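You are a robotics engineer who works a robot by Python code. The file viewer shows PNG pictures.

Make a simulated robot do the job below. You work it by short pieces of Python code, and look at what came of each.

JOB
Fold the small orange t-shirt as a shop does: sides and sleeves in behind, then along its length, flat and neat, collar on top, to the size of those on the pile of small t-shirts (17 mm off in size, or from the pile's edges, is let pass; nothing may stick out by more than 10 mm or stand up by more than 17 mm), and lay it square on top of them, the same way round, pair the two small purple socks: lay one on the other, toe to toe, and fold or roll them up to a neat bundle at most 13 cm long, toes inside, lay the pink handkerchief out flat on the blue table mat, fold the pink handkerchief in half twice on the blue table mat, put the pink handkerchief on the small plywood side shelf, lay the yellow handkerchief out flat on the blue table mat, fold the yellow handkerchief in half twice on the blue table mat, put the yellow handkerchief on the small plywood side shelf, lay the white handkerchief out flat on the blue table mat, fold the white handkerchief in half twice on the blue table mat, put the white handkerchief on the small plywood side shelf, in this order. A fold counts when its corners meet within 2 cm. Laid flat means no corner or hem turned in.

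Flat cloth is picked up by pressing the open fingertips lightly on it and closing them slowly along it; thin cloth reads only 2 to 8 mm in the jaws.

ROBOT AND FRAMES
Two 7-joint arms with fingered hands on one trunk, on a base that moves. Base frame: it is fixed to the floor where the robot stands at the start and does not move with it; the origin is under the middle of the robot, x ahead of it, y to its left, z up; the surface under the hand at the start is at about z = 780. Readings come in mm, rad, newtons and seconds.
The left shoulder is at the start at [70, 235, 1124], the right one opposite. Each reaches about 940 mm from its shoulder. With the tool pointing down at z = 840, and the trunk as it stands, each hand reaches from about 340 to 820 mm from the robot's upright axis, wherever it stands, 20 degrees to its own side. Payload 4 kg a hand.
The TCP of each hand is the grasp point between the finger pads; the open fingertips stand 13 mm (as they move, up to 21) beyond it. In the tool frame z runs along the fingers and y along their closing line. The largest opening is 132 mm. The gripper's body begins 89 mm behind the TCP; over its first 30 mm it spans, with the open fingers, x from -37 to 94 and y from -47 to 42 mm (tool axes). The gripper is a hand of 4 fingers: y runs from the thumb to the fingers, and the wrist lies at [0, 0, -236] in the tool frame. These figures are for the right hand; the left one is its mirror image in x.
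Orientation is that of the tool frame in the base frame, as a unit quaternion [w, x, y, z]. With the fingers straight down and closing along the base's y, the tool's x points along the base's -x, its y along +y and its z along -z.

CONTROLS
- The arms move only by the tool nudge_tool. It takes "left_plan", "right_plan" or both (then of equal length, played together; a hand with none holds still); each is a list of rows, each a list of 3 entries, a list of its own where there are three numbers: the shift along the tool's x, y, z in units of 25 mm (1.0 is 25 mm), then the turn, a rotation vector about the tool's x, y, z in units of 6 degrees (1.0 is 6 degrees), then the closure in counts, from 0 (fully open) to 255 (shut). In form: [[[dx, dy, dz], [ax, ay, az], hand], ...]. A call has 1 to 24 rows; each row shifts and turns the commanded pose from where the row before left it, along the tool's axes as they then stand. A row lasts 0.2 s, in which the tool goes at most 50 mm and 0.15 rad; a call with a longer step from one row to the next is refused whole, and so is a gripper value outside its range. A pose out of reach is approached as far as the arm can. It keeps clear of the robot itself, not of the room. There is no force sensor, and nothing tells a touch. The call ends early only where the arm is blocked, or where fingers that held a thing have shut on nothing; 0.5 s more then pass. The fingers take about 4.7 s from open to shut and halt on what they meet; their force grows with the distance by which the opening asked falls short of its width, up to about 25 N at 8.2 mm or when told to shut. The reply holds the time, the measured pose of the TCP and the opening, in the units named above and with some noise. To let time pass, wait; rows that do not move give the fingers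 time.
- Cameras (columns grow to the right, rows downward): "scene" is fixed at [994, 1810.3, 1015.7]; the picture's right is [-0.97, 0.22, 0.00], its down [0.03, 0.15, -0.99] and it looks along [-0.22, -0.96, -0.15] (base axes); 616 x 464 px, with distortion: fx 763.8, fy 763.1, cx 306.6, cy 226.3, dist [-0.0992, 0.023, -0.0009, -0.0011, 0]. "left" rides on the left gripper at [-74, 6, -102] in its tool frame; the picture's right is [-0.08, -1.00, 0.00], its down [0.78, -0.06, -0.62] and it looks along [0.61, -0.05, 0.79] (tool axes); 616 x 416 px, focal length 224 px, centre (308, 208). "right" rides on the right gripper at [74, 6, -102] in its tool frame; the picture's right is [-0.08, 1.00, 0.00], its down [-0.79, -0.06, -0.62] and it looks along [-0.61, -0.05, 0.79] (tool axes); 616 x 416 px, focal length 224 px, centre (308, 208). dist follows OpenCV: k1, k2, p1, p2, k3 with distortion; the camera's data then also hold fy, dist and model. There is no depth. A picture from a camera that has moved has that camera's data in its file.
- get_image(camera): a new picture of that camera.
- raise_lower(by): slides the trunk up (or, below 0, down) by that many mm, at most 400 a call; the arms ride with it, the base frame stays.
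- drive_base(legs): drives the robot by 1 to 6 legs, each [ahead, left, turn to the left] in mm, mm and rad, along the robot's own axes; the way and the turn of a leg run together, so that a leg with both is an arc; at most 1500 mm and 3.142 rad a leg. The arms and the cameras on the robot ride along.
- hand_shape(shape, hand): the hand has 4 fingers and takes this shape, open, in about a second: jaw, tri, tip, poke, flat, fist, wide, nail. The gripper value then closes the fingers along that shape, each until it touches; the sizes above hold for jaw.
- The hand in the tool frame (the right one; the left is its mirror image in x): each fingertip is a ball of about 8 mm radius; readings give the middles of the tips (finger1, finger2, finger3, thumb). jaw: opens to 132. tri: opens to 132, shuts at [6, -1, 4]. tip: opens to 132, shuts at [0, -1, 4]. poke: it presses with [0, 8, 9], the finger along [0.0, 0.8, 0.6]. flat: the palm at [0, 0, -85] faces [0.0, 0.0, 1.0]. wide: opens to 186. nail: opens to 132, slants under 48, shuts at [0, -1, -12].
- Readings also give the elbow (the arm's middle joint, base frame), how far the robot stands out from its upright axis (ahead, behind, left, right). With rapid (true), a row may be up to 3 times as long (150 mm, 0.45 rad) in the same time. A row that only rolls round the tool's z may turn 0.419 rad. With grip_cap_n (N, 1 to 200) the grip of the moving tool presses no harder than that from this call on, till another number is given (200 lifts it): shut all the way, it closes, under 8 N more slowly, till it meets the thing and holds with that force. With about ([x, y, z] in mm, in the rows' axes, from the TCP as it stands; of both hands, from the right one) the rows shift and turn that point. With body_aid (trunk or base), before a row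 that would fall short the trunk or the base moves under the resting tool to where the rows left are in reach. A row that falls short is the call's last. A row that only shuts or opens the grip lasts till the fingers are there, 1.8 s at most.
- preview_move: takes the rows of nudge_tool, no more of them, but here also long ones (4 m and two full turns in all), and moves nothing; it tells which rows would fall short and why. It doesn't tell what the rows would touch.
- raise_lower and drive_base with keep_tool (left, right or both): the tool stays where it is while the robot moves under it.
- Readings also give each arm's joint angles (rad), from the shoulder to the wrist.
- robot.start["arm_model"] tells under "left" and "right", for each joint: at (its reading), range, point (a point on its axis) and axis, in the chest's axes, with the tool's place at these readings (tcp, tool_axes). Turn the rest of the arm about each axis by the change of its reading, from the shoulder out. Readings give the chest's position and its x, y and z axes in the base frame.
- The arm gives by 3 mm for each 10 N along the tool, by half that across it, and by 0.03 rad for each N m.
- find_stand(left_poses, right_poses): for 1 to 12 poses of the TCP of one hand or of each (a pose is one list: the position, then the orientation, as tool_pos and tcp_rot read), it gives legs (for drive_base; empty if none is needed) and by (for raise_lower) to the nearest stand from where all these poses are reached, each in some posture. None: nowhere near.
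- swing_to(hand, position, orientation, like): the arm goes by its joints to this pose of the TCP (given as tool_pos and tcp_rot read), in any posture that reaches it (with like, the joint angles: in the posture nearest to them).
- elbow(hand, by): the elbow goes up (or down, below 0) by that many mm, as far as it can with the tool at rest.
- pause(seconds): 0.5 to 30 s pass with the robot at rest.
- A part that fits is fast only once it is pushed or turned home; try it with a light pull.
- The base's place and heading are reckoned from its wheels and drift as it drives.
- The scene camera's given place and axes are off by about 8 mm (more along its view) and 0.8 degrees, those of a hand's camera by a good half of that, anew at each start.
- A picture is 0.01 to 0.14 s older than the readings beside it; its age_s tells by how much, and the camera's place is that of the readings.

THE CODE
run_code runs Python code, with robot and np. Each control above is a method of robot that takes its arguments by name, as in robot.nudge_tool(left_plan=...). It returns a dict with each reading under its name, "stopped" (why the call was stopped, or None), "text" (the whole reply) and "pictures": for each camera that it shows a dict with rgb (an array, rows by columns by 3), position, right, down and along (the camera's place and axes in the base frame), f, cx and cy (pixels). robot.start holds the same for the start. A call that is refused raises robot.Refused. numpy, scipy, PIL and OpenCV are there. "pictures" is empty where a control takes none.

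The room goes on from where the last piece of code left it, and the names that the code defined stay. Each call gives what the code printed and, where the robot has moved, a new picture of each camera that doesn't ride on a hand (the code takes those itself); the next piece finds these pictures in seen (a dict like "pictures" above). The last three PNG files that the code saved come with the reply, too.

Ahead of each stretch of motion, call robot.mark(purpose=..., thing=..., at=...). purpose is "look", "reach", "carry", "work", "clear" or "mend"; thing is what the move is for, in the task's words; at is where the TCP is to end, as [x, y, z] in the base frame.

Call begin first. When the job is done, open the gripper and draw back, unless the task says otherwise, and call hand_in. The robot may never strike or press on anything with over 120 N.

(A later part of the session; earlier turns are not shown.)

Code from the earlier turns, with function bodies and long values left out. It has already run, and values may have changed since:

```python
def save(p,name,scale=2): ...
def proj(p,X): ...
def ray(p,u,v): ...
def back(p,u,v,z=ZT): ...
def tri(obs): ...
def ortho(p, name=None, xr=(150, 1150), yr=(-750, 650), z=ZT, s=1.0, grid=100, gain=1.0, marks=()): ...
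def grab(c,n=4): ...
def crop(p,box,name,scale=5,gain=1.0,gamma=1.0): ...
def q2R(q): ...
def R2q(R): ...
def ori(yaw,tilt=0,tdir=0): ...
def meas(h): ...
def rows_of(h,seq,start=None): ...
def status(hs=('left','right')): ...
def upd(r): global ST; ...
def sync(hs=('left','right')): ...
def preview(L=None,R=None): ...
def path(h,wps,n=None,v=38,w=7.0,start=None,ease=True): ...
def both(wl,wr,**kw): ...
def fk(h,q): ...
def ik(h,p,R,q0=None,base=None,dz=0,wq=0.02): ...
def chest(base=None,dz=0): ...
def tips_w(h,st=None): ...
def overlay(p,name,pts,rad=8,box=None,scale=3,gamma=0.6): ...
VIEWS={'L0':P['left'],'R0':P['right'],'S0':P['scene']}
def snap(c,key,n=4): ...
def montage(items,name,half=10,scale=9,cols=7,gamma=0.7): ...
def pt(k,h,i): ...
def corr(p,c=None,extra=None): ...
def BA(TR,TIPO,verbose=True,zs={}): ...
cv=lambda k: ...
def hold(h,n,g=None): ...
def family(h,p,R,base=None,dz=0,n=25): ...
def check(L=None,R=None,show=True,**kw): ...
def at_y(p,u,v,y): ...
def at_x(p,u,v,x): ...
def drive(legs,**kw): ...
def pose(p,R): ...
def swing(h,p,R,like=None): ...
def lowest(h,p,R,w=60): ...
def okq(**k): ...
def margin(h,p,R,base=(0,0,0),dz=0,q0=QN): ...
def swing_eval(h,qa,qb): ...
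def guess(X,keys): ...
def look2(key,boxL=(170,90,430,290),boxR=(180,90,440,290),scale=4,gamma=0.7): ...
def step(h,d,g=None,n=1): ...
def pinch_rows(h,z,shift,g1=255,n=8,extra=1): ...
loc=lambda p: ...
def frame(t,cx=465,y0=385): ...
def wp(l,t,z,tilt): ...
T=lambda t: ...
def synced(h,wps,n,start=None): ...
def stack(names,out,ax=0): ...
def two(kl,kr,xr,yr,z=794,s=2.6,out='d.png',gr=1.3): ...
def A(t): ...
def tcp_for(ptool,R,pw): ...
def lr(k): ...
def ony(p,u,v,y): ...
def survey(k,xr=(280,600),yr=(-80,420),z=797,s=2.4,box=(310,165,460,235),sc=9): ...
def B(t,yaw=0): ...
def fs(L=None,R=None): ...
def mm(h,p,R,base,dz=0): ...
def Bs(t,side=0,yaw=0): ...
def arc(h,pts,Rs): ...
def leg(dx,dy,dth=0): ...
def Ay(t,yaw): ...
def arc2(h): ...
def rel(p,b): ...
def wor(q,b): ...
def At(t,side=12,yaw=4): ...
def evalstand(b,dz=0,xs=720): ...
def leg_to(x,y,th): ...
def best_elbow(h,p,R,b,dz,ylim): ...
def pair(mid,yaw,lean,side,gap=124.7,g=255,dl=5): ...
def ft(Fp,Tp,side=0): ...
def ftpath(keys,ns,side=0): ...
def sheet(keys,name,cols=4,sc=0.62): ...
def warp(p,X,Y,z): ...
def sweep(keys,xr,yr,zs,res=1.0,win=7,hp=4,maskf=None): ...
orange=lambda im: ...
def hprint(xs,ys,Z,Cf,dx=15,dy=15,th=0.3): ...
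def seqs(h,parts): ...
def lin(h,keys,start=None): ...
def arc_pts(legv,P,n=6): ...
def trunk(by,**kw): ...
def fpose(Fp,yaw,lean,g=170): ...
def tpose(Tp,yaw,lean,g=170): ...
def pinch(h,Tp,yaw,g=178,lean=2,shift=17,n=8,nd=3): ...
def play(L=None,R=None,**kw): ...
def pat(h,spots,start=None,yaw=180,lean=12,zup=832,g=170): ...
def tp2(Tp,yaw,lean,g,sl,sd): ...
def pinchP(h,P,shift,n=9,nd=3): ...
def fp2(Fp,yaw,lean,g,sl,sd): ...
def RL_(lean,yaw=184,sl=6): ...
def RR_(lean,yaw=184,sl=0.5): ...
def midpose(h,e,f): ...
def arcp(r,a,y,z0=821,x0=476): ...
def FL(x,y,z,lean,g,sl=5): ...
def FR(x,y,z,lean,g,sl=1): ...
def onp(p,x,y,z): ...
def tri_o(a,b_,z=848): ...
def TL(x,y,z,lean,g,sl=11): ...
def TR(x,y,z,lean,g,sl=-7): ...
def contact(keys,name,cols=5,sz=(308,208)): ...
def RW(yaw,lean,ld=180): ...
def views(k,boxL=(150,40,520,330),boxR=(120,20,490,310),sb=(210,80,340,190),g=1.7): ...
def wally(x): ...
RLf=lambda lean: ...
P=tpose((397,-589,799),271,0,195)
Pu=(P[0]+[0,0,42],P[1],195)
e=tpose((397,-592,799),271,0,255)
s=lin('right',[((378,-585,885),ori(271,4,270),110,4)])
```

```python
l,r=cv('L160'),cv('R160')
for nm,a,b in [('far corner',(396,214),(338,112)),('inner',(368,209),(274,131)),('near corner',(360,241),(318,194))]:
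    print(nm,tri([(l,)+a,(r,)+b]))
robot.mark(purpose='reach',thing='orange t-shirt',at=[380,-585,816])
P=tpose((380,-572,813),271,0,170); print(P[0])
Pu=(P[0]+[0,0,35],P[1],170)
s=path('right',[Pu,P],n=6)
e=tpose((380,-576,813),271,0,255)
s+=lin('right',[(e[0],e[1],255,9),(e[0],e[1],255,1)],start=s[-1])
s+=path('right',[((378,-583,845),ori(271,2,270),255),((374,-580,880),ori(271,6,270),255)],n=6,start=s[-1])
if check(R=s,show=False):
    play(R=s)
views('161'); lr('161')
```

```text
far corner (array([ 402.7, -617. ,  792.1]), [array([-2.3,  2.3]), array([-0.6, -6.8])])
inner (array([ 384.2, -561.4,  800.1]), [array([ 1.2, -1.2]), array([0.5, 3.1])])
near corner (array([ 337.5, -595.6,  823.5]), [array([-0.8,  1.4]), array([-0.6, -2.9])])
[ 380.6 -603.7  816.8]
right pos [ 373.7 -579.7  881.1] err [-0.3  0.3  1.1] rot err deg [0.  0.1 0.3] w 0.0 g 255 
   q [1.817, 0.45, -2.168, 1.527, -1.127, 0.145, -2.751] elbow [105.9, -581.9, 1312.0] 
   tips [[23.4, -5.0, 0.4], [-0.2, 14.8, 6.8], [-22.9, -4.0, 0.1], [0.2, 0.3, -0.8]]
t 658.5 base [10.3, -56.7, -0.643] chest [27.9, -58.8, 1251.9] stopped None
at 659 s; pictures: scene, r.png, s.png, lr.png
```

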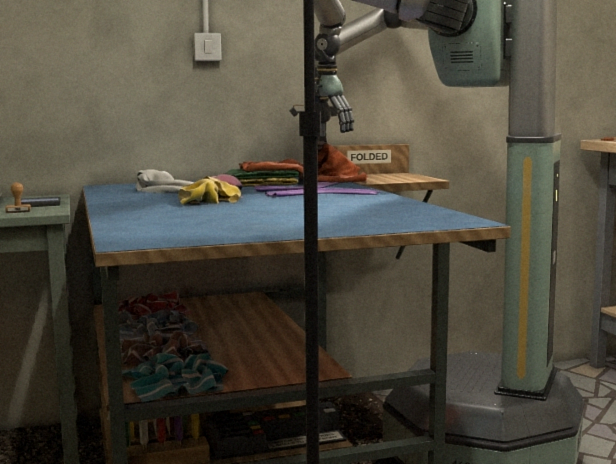

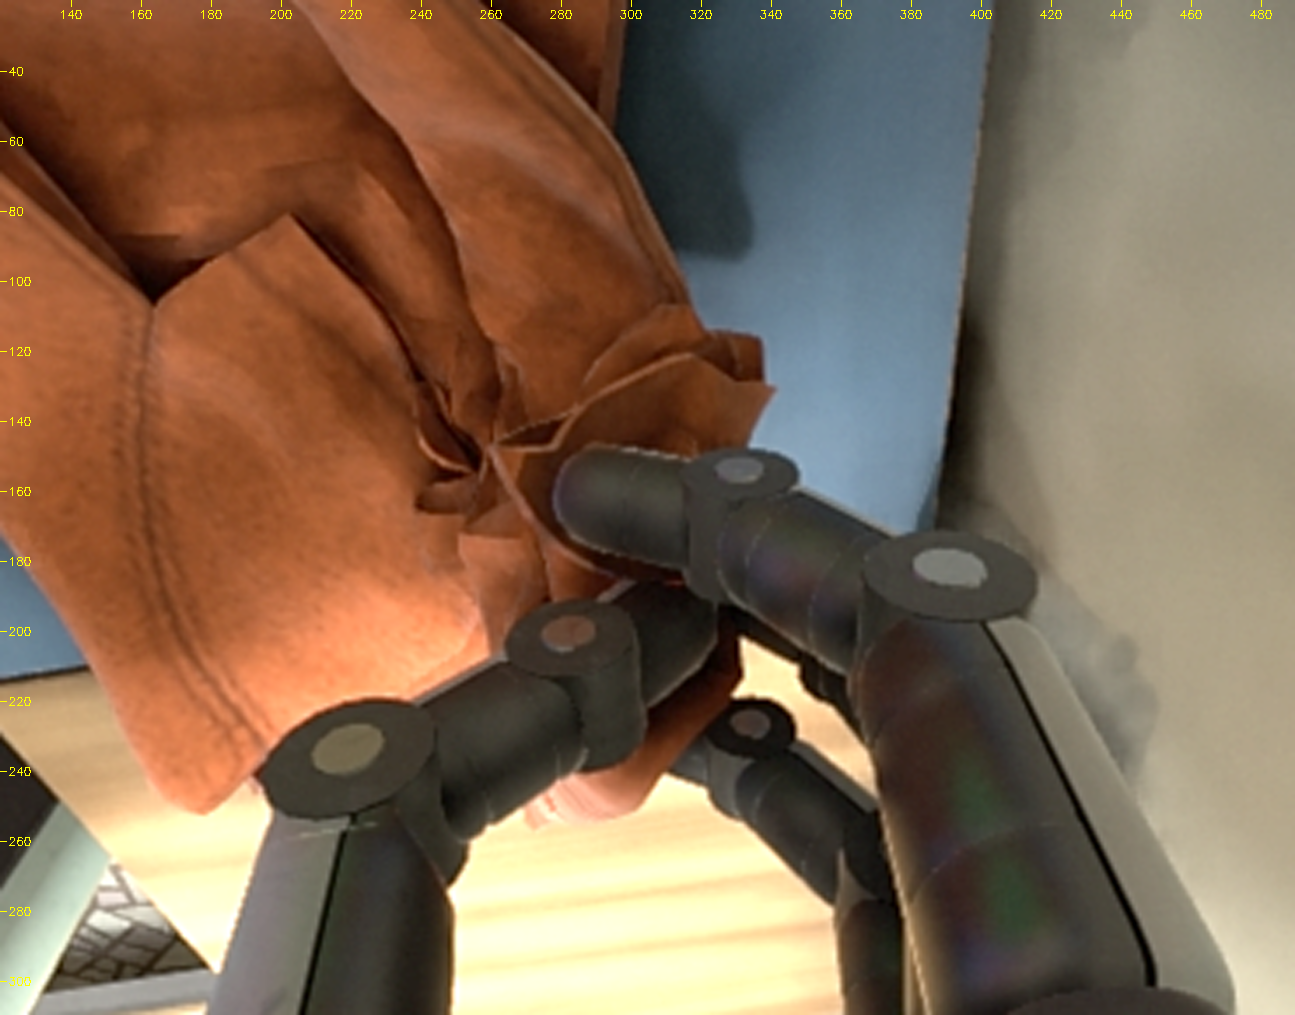

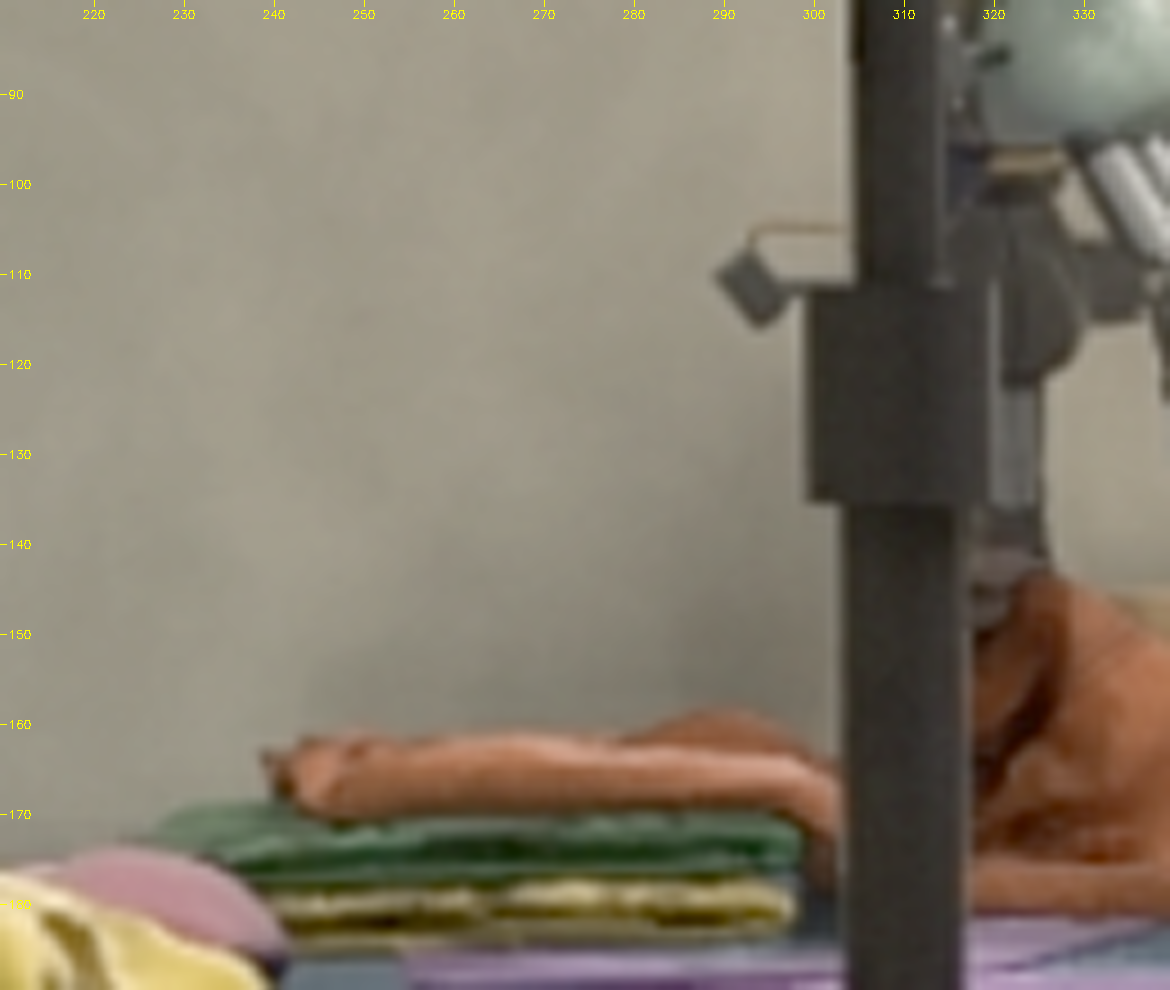

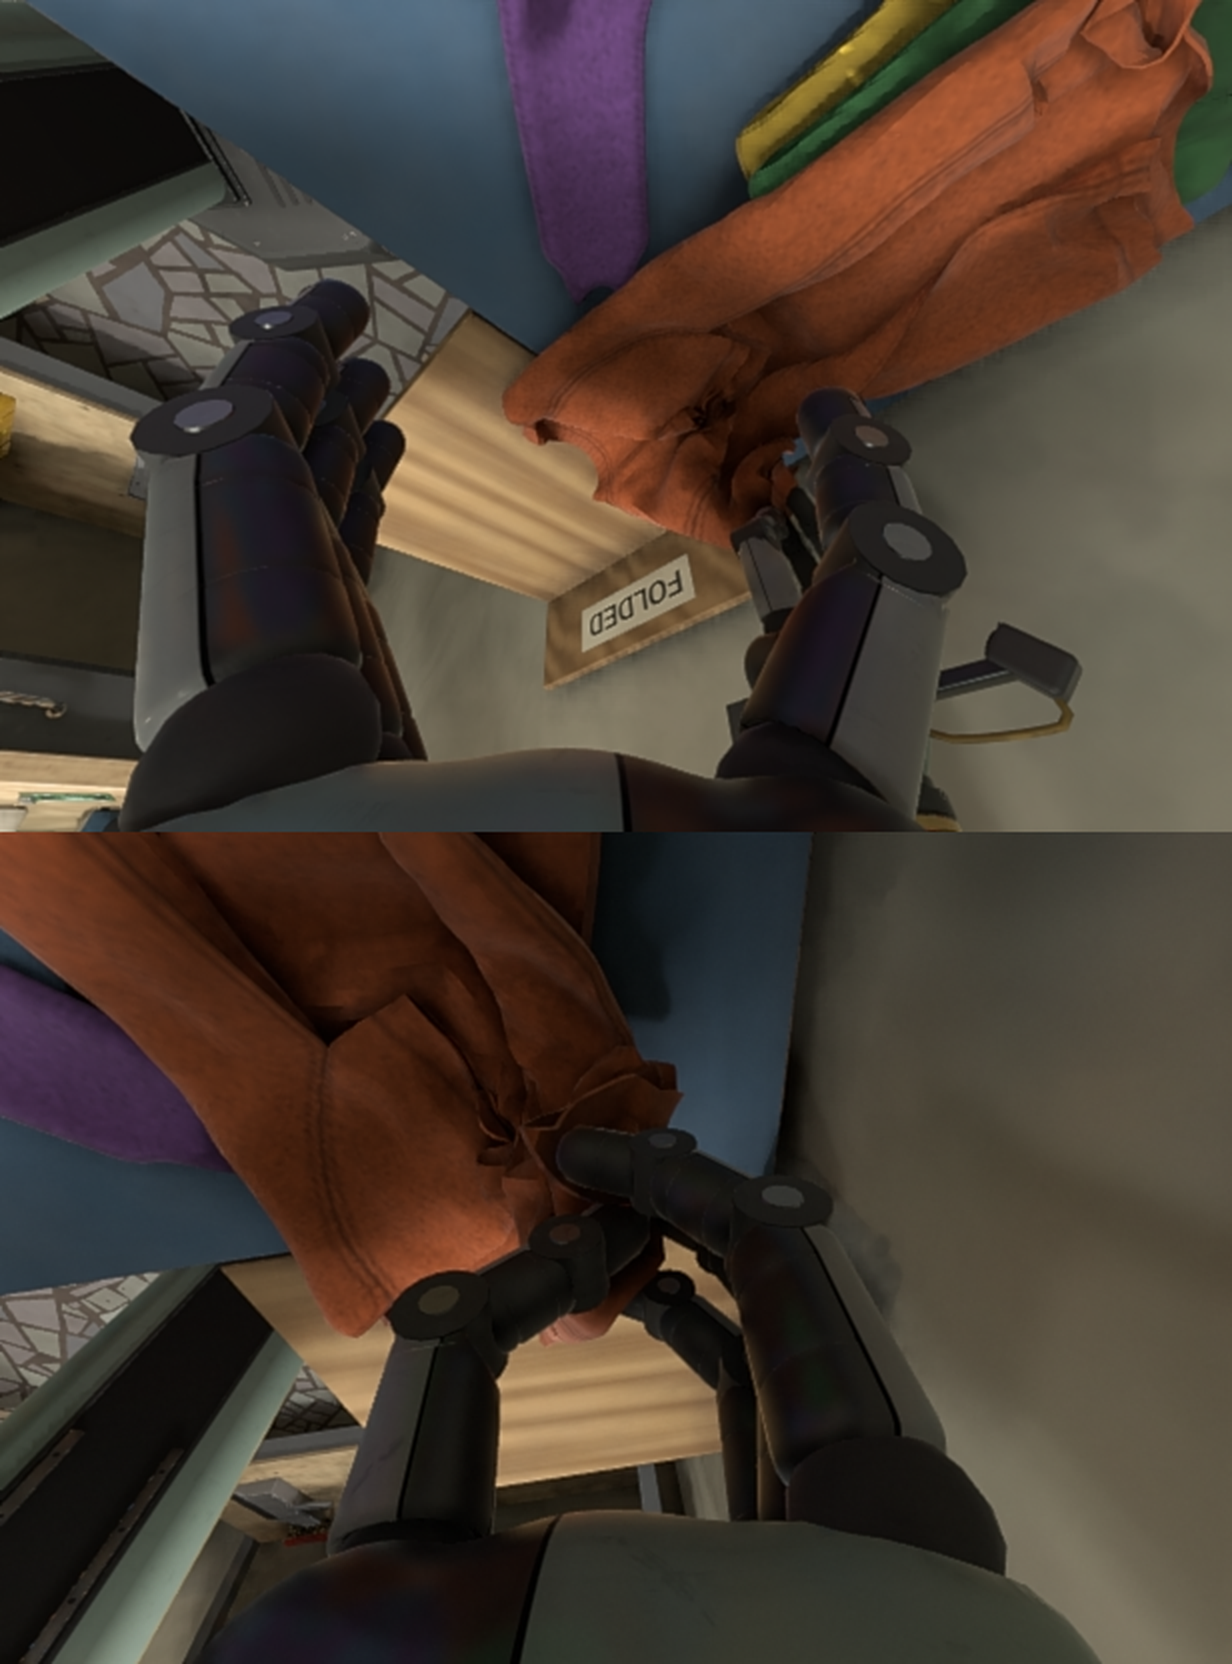

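```python
robot.mark(purpose='work',thing='orange t-shirt',at=[348,-528,834])
s=path('right',[((360,-580,864),ori(271,8,270),255),((351,-552,850),ori(271,4,270),255),((348,-528,834),ori(271,0,270),255)],n=9)
if check(R=s,show=False):
    play(R=s)
views('162'); two('L162','R162',(200,560),(-680,-380),z=802,s=2.6); lr('162')
```

```text
right pos [ 348.3 -527.3  834.3] err [0.3 0.7 0.3] rot err deg [-0.2  0.3  0.3] w 0.0 g 255 
   q [1.726, 0.49, -2.147, 1.635, -1.059, 0.099, -2.681] elbow [96.9, -591.1, 1282.9] 
   tips [[23.0, -6.8, 0.8], [0.1, 16.4, 7.7], [-23.3, -4.6, -0.1], [0.0, 2.3, -1.1]]
t 661.5 base [10.3, -56.7, -0.643] chest [28.1, -58.6, 1252.0] stopped None
at 661 s; pictures: scene, _b.png, d.png, lr.png
```

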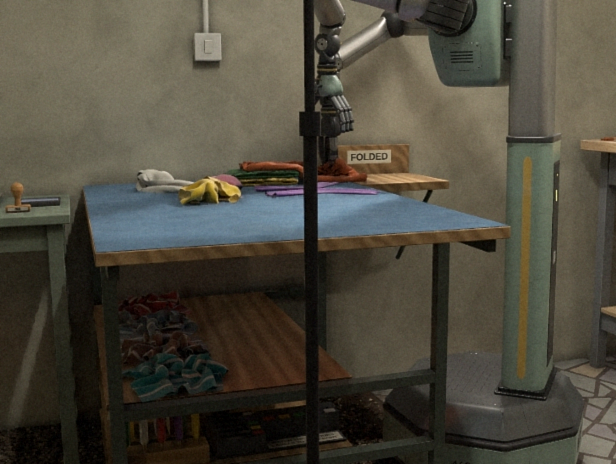

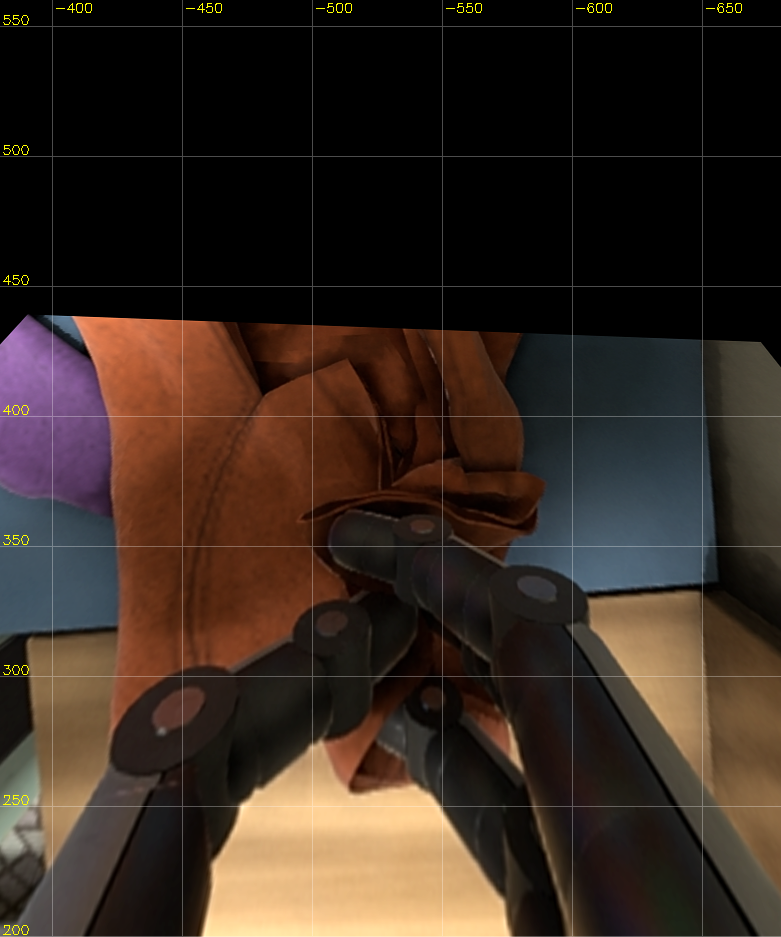

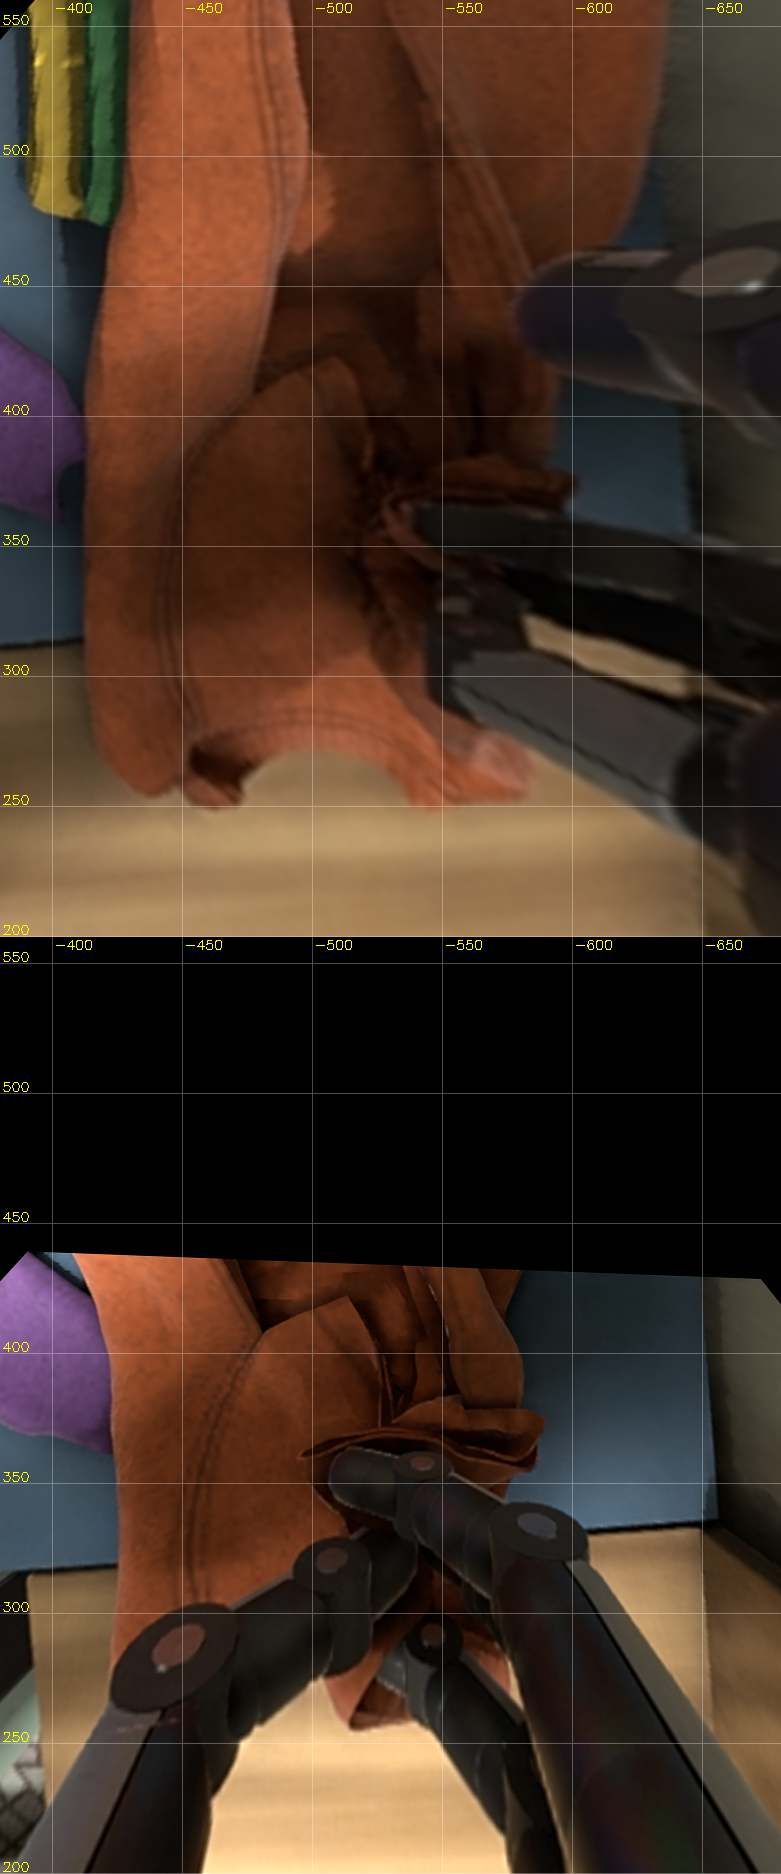

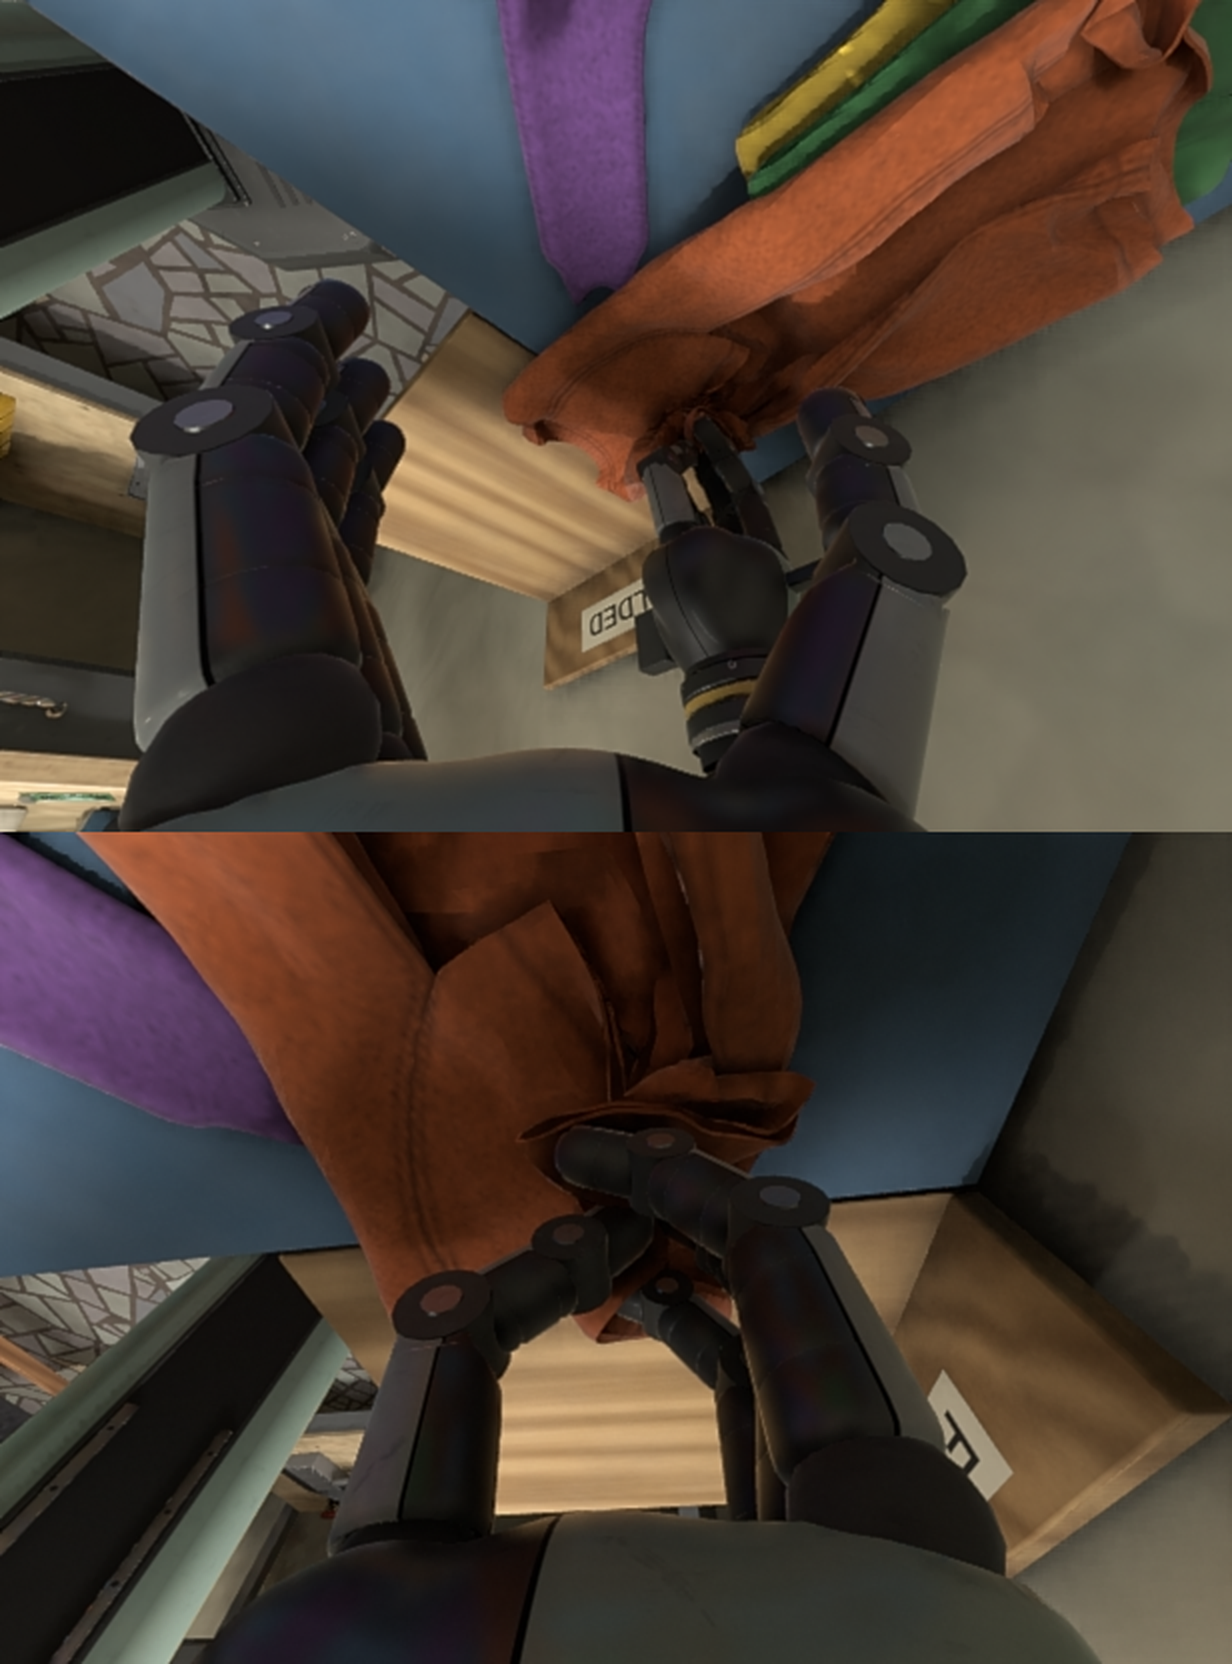

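```python
robot.mark(purpose='work',thing='orange t-shirt',at=[364,-503,832])
s=path('right',[((364,-503,832),ori(271,0,270),255)],n=4)
if check(R=s,show=False):
    play(R=s)
views('163'); two('L163','R163',(200,560),(-680,-380),z=802,s=2.6); lr('163')
```

```text
right pos [ 364.3 -502.9  832.3] err [0.3 0.1 0.3] rot err deg [-0.2  0.3  0.3] w 0.0 g 255 
   q [1.71, 0.429, -2.124, 1.621, -1.07, 0.096, -2.632] elbow [116.0, -580.0, 1279.2] 
   tips [[23.0, -6.8, 0.8], [0.1, 16.4, 7.7], [-23.3, -4.6, -0.1], [0.1, 1.7, -2.2]]
t 662.6 base [10.3, -56.7, -0.643] chest [28.0, -58.6, 1251.9] stopped None
at 663 s; pictures: scene, _b.png, d.png, lr.png
```

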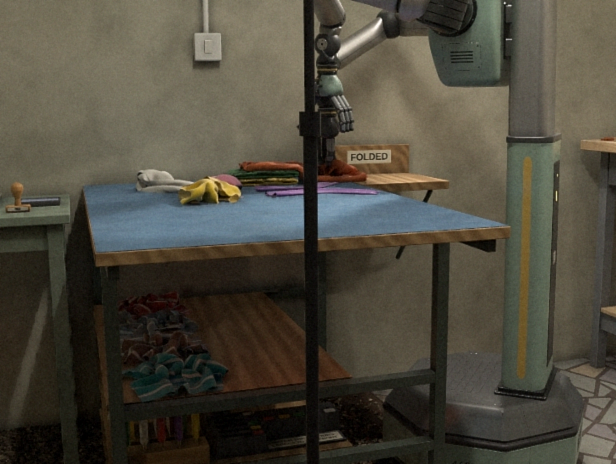

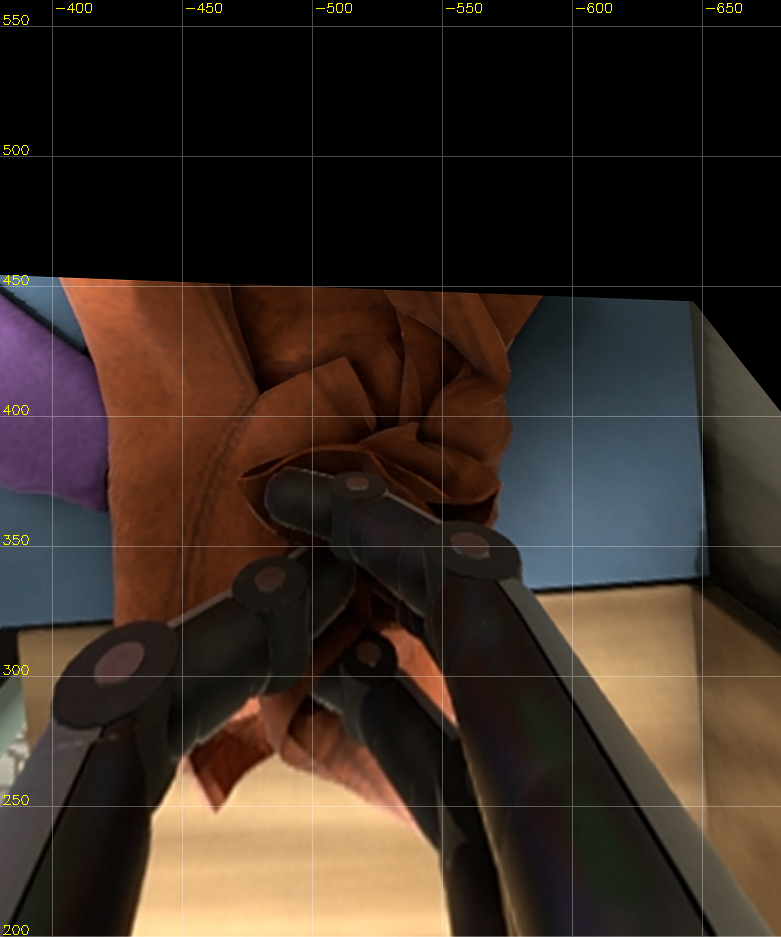

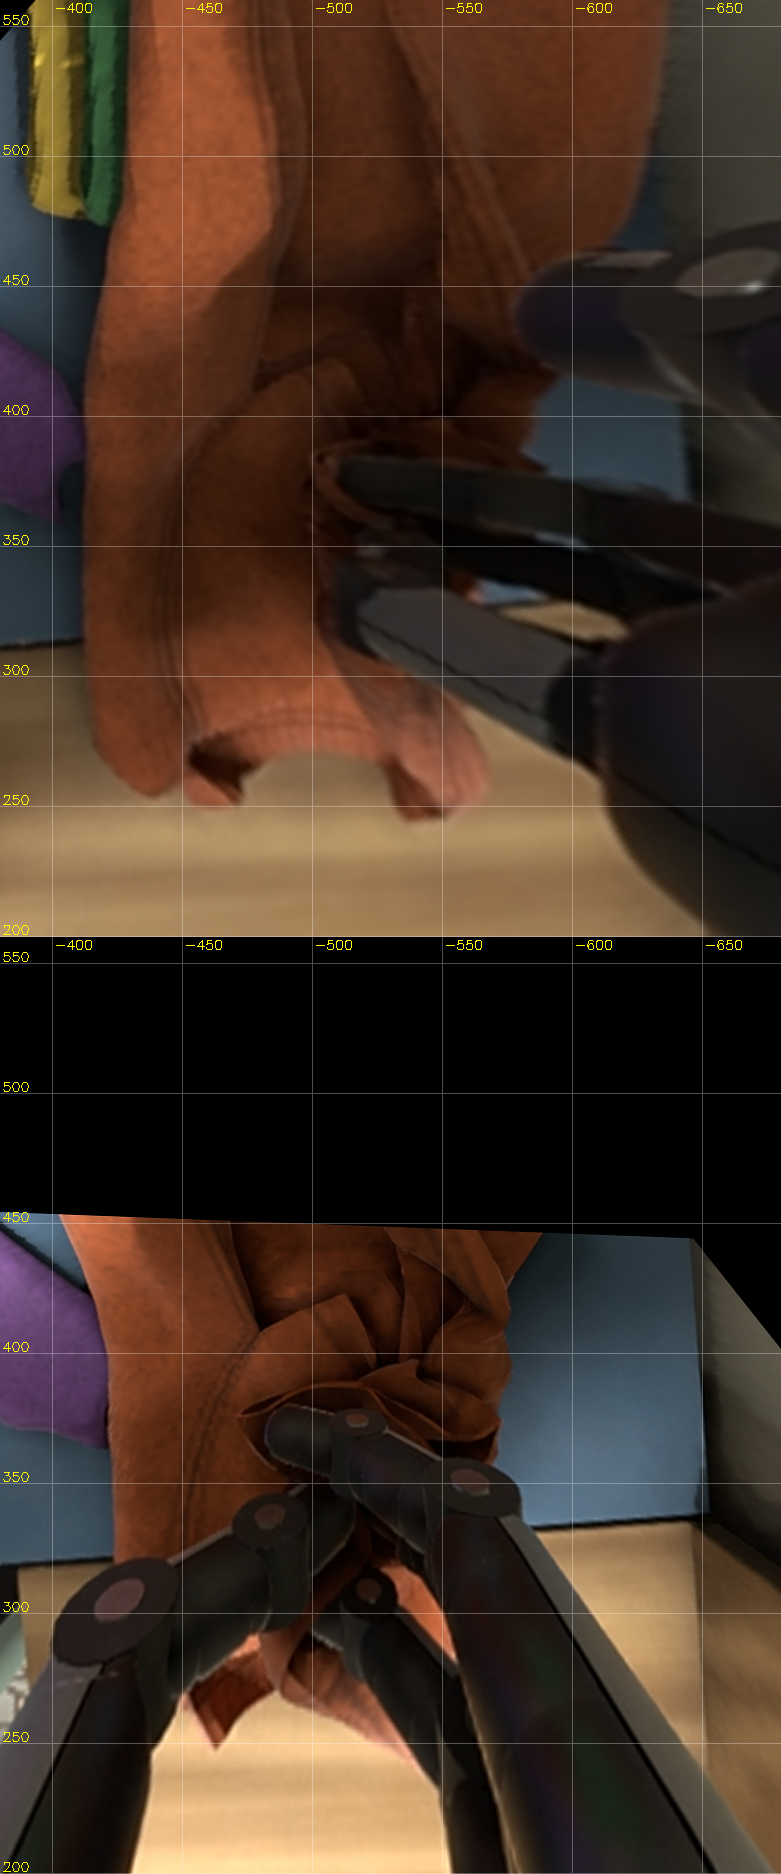

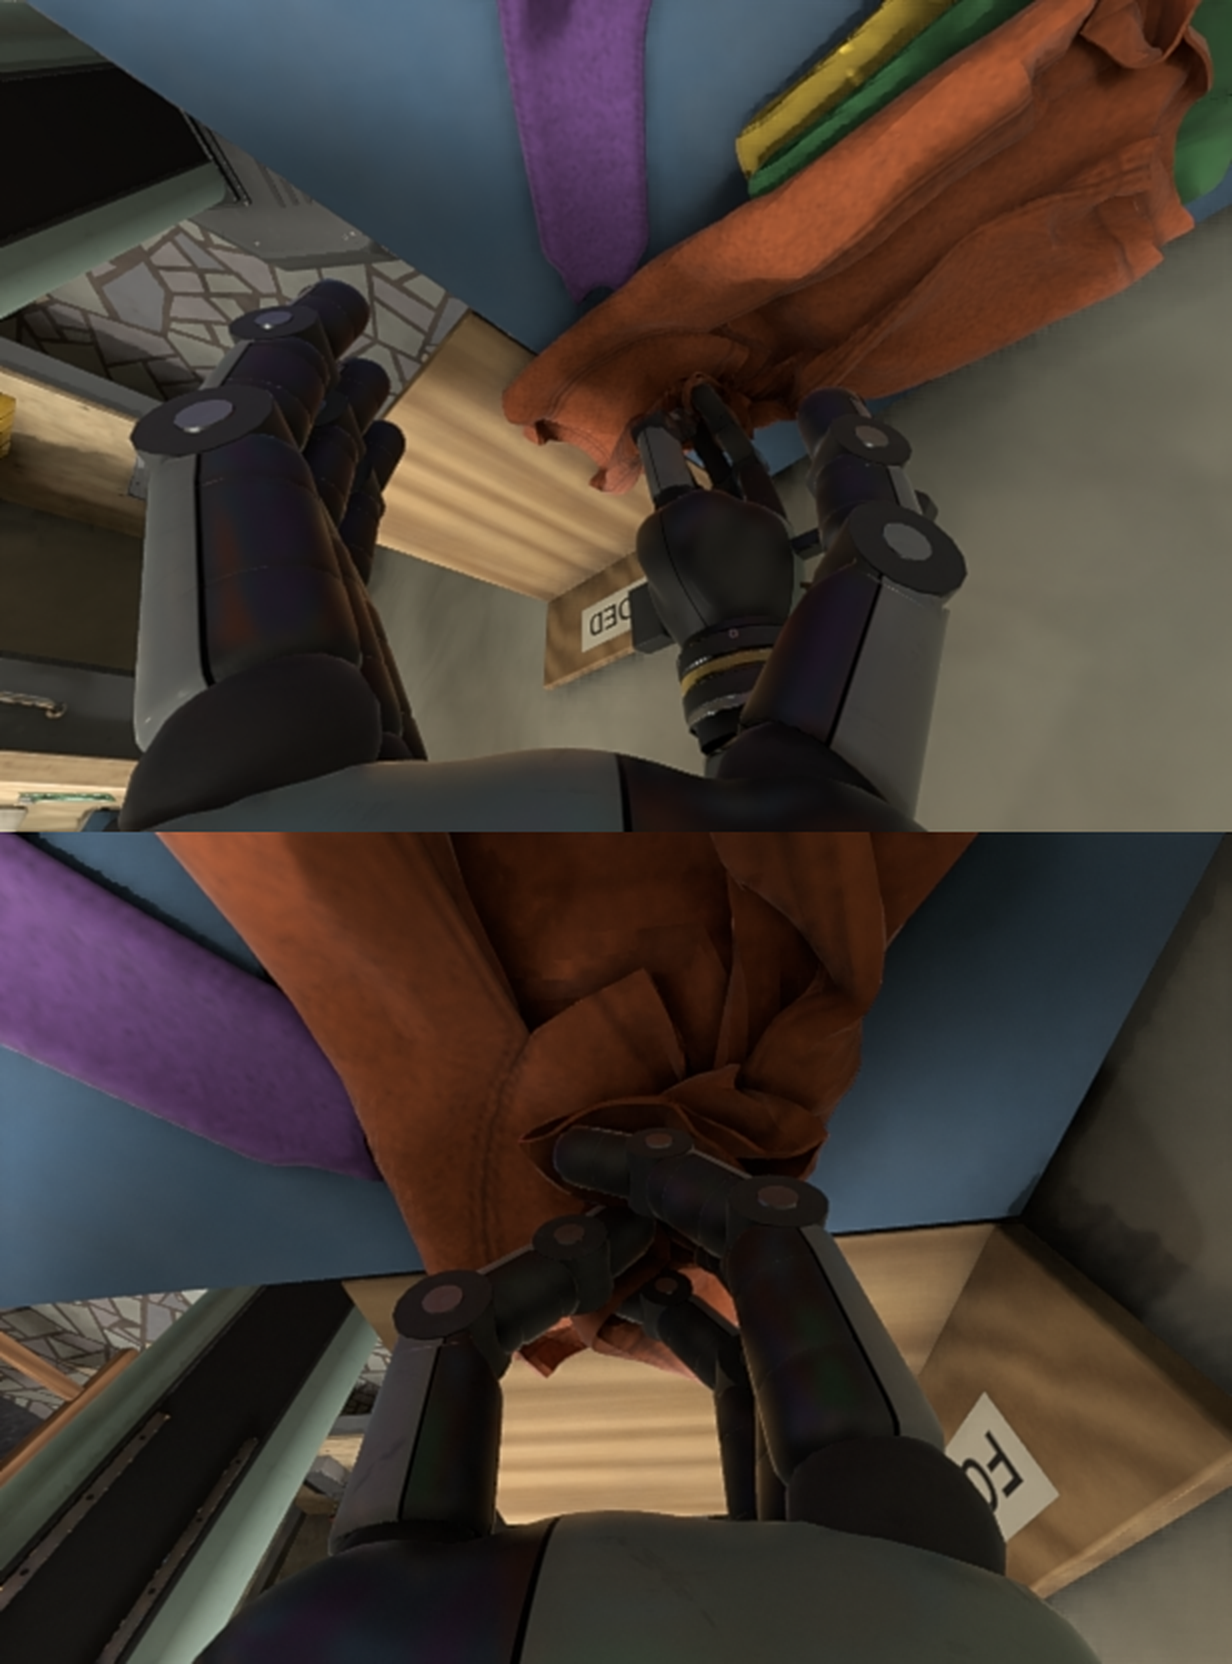

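```python
robot.mark(purpose='mend',thing='orange t-shirt',at=[342,-530,830])
R=ori(271,0,270); p1=np.array([342,-530,830.])
s=path('right',[(p1,R,255)],n=4)
s+=[(p1,R,195)]+lin('right',[(p1+[0,4,12],R,175,2),((365,-535,900),ori(271,4,270),110,6)],start=(p1,R,195))
if check(R=s,show=False):
    play(R=s)
views('164'); two('L164','R164',(200,560),(-680,-380),z=808,s=2.6)
crop(VIEWS['R164'],(200,30,400,250),'r.png',scale=6,gain=2.4,gamma=0.8)
crop(VIEWS['L164'],(290,150,420,270),'l.png',scale=9,gain=2.0,gamma=0.8)
```

```text
right pos [ 364.9 -534.5  900.4] err [-0.1  0.5  0.4] rot err deg [0.1 0.1 0.3] w 72.4 g 110.0 
   q [1.857, 0.459, -2.126, 1.663, -1.154, 0.154, -2.639] elbow [101.1, -580.9, 1326.0] 
   tips [[23.4, 44.2, 5.1], [-0.1, 45.7, 5.2], [-22.6, 45.0, 5.2], [0.8, -46.7, 4.2]]
t 666.6 base [10.3, -56.7, -0.643] chest [27.9, -58.5, 1252.1] stopped None
at 667 s; pictures: scene, d.png, r.png, l.png
```

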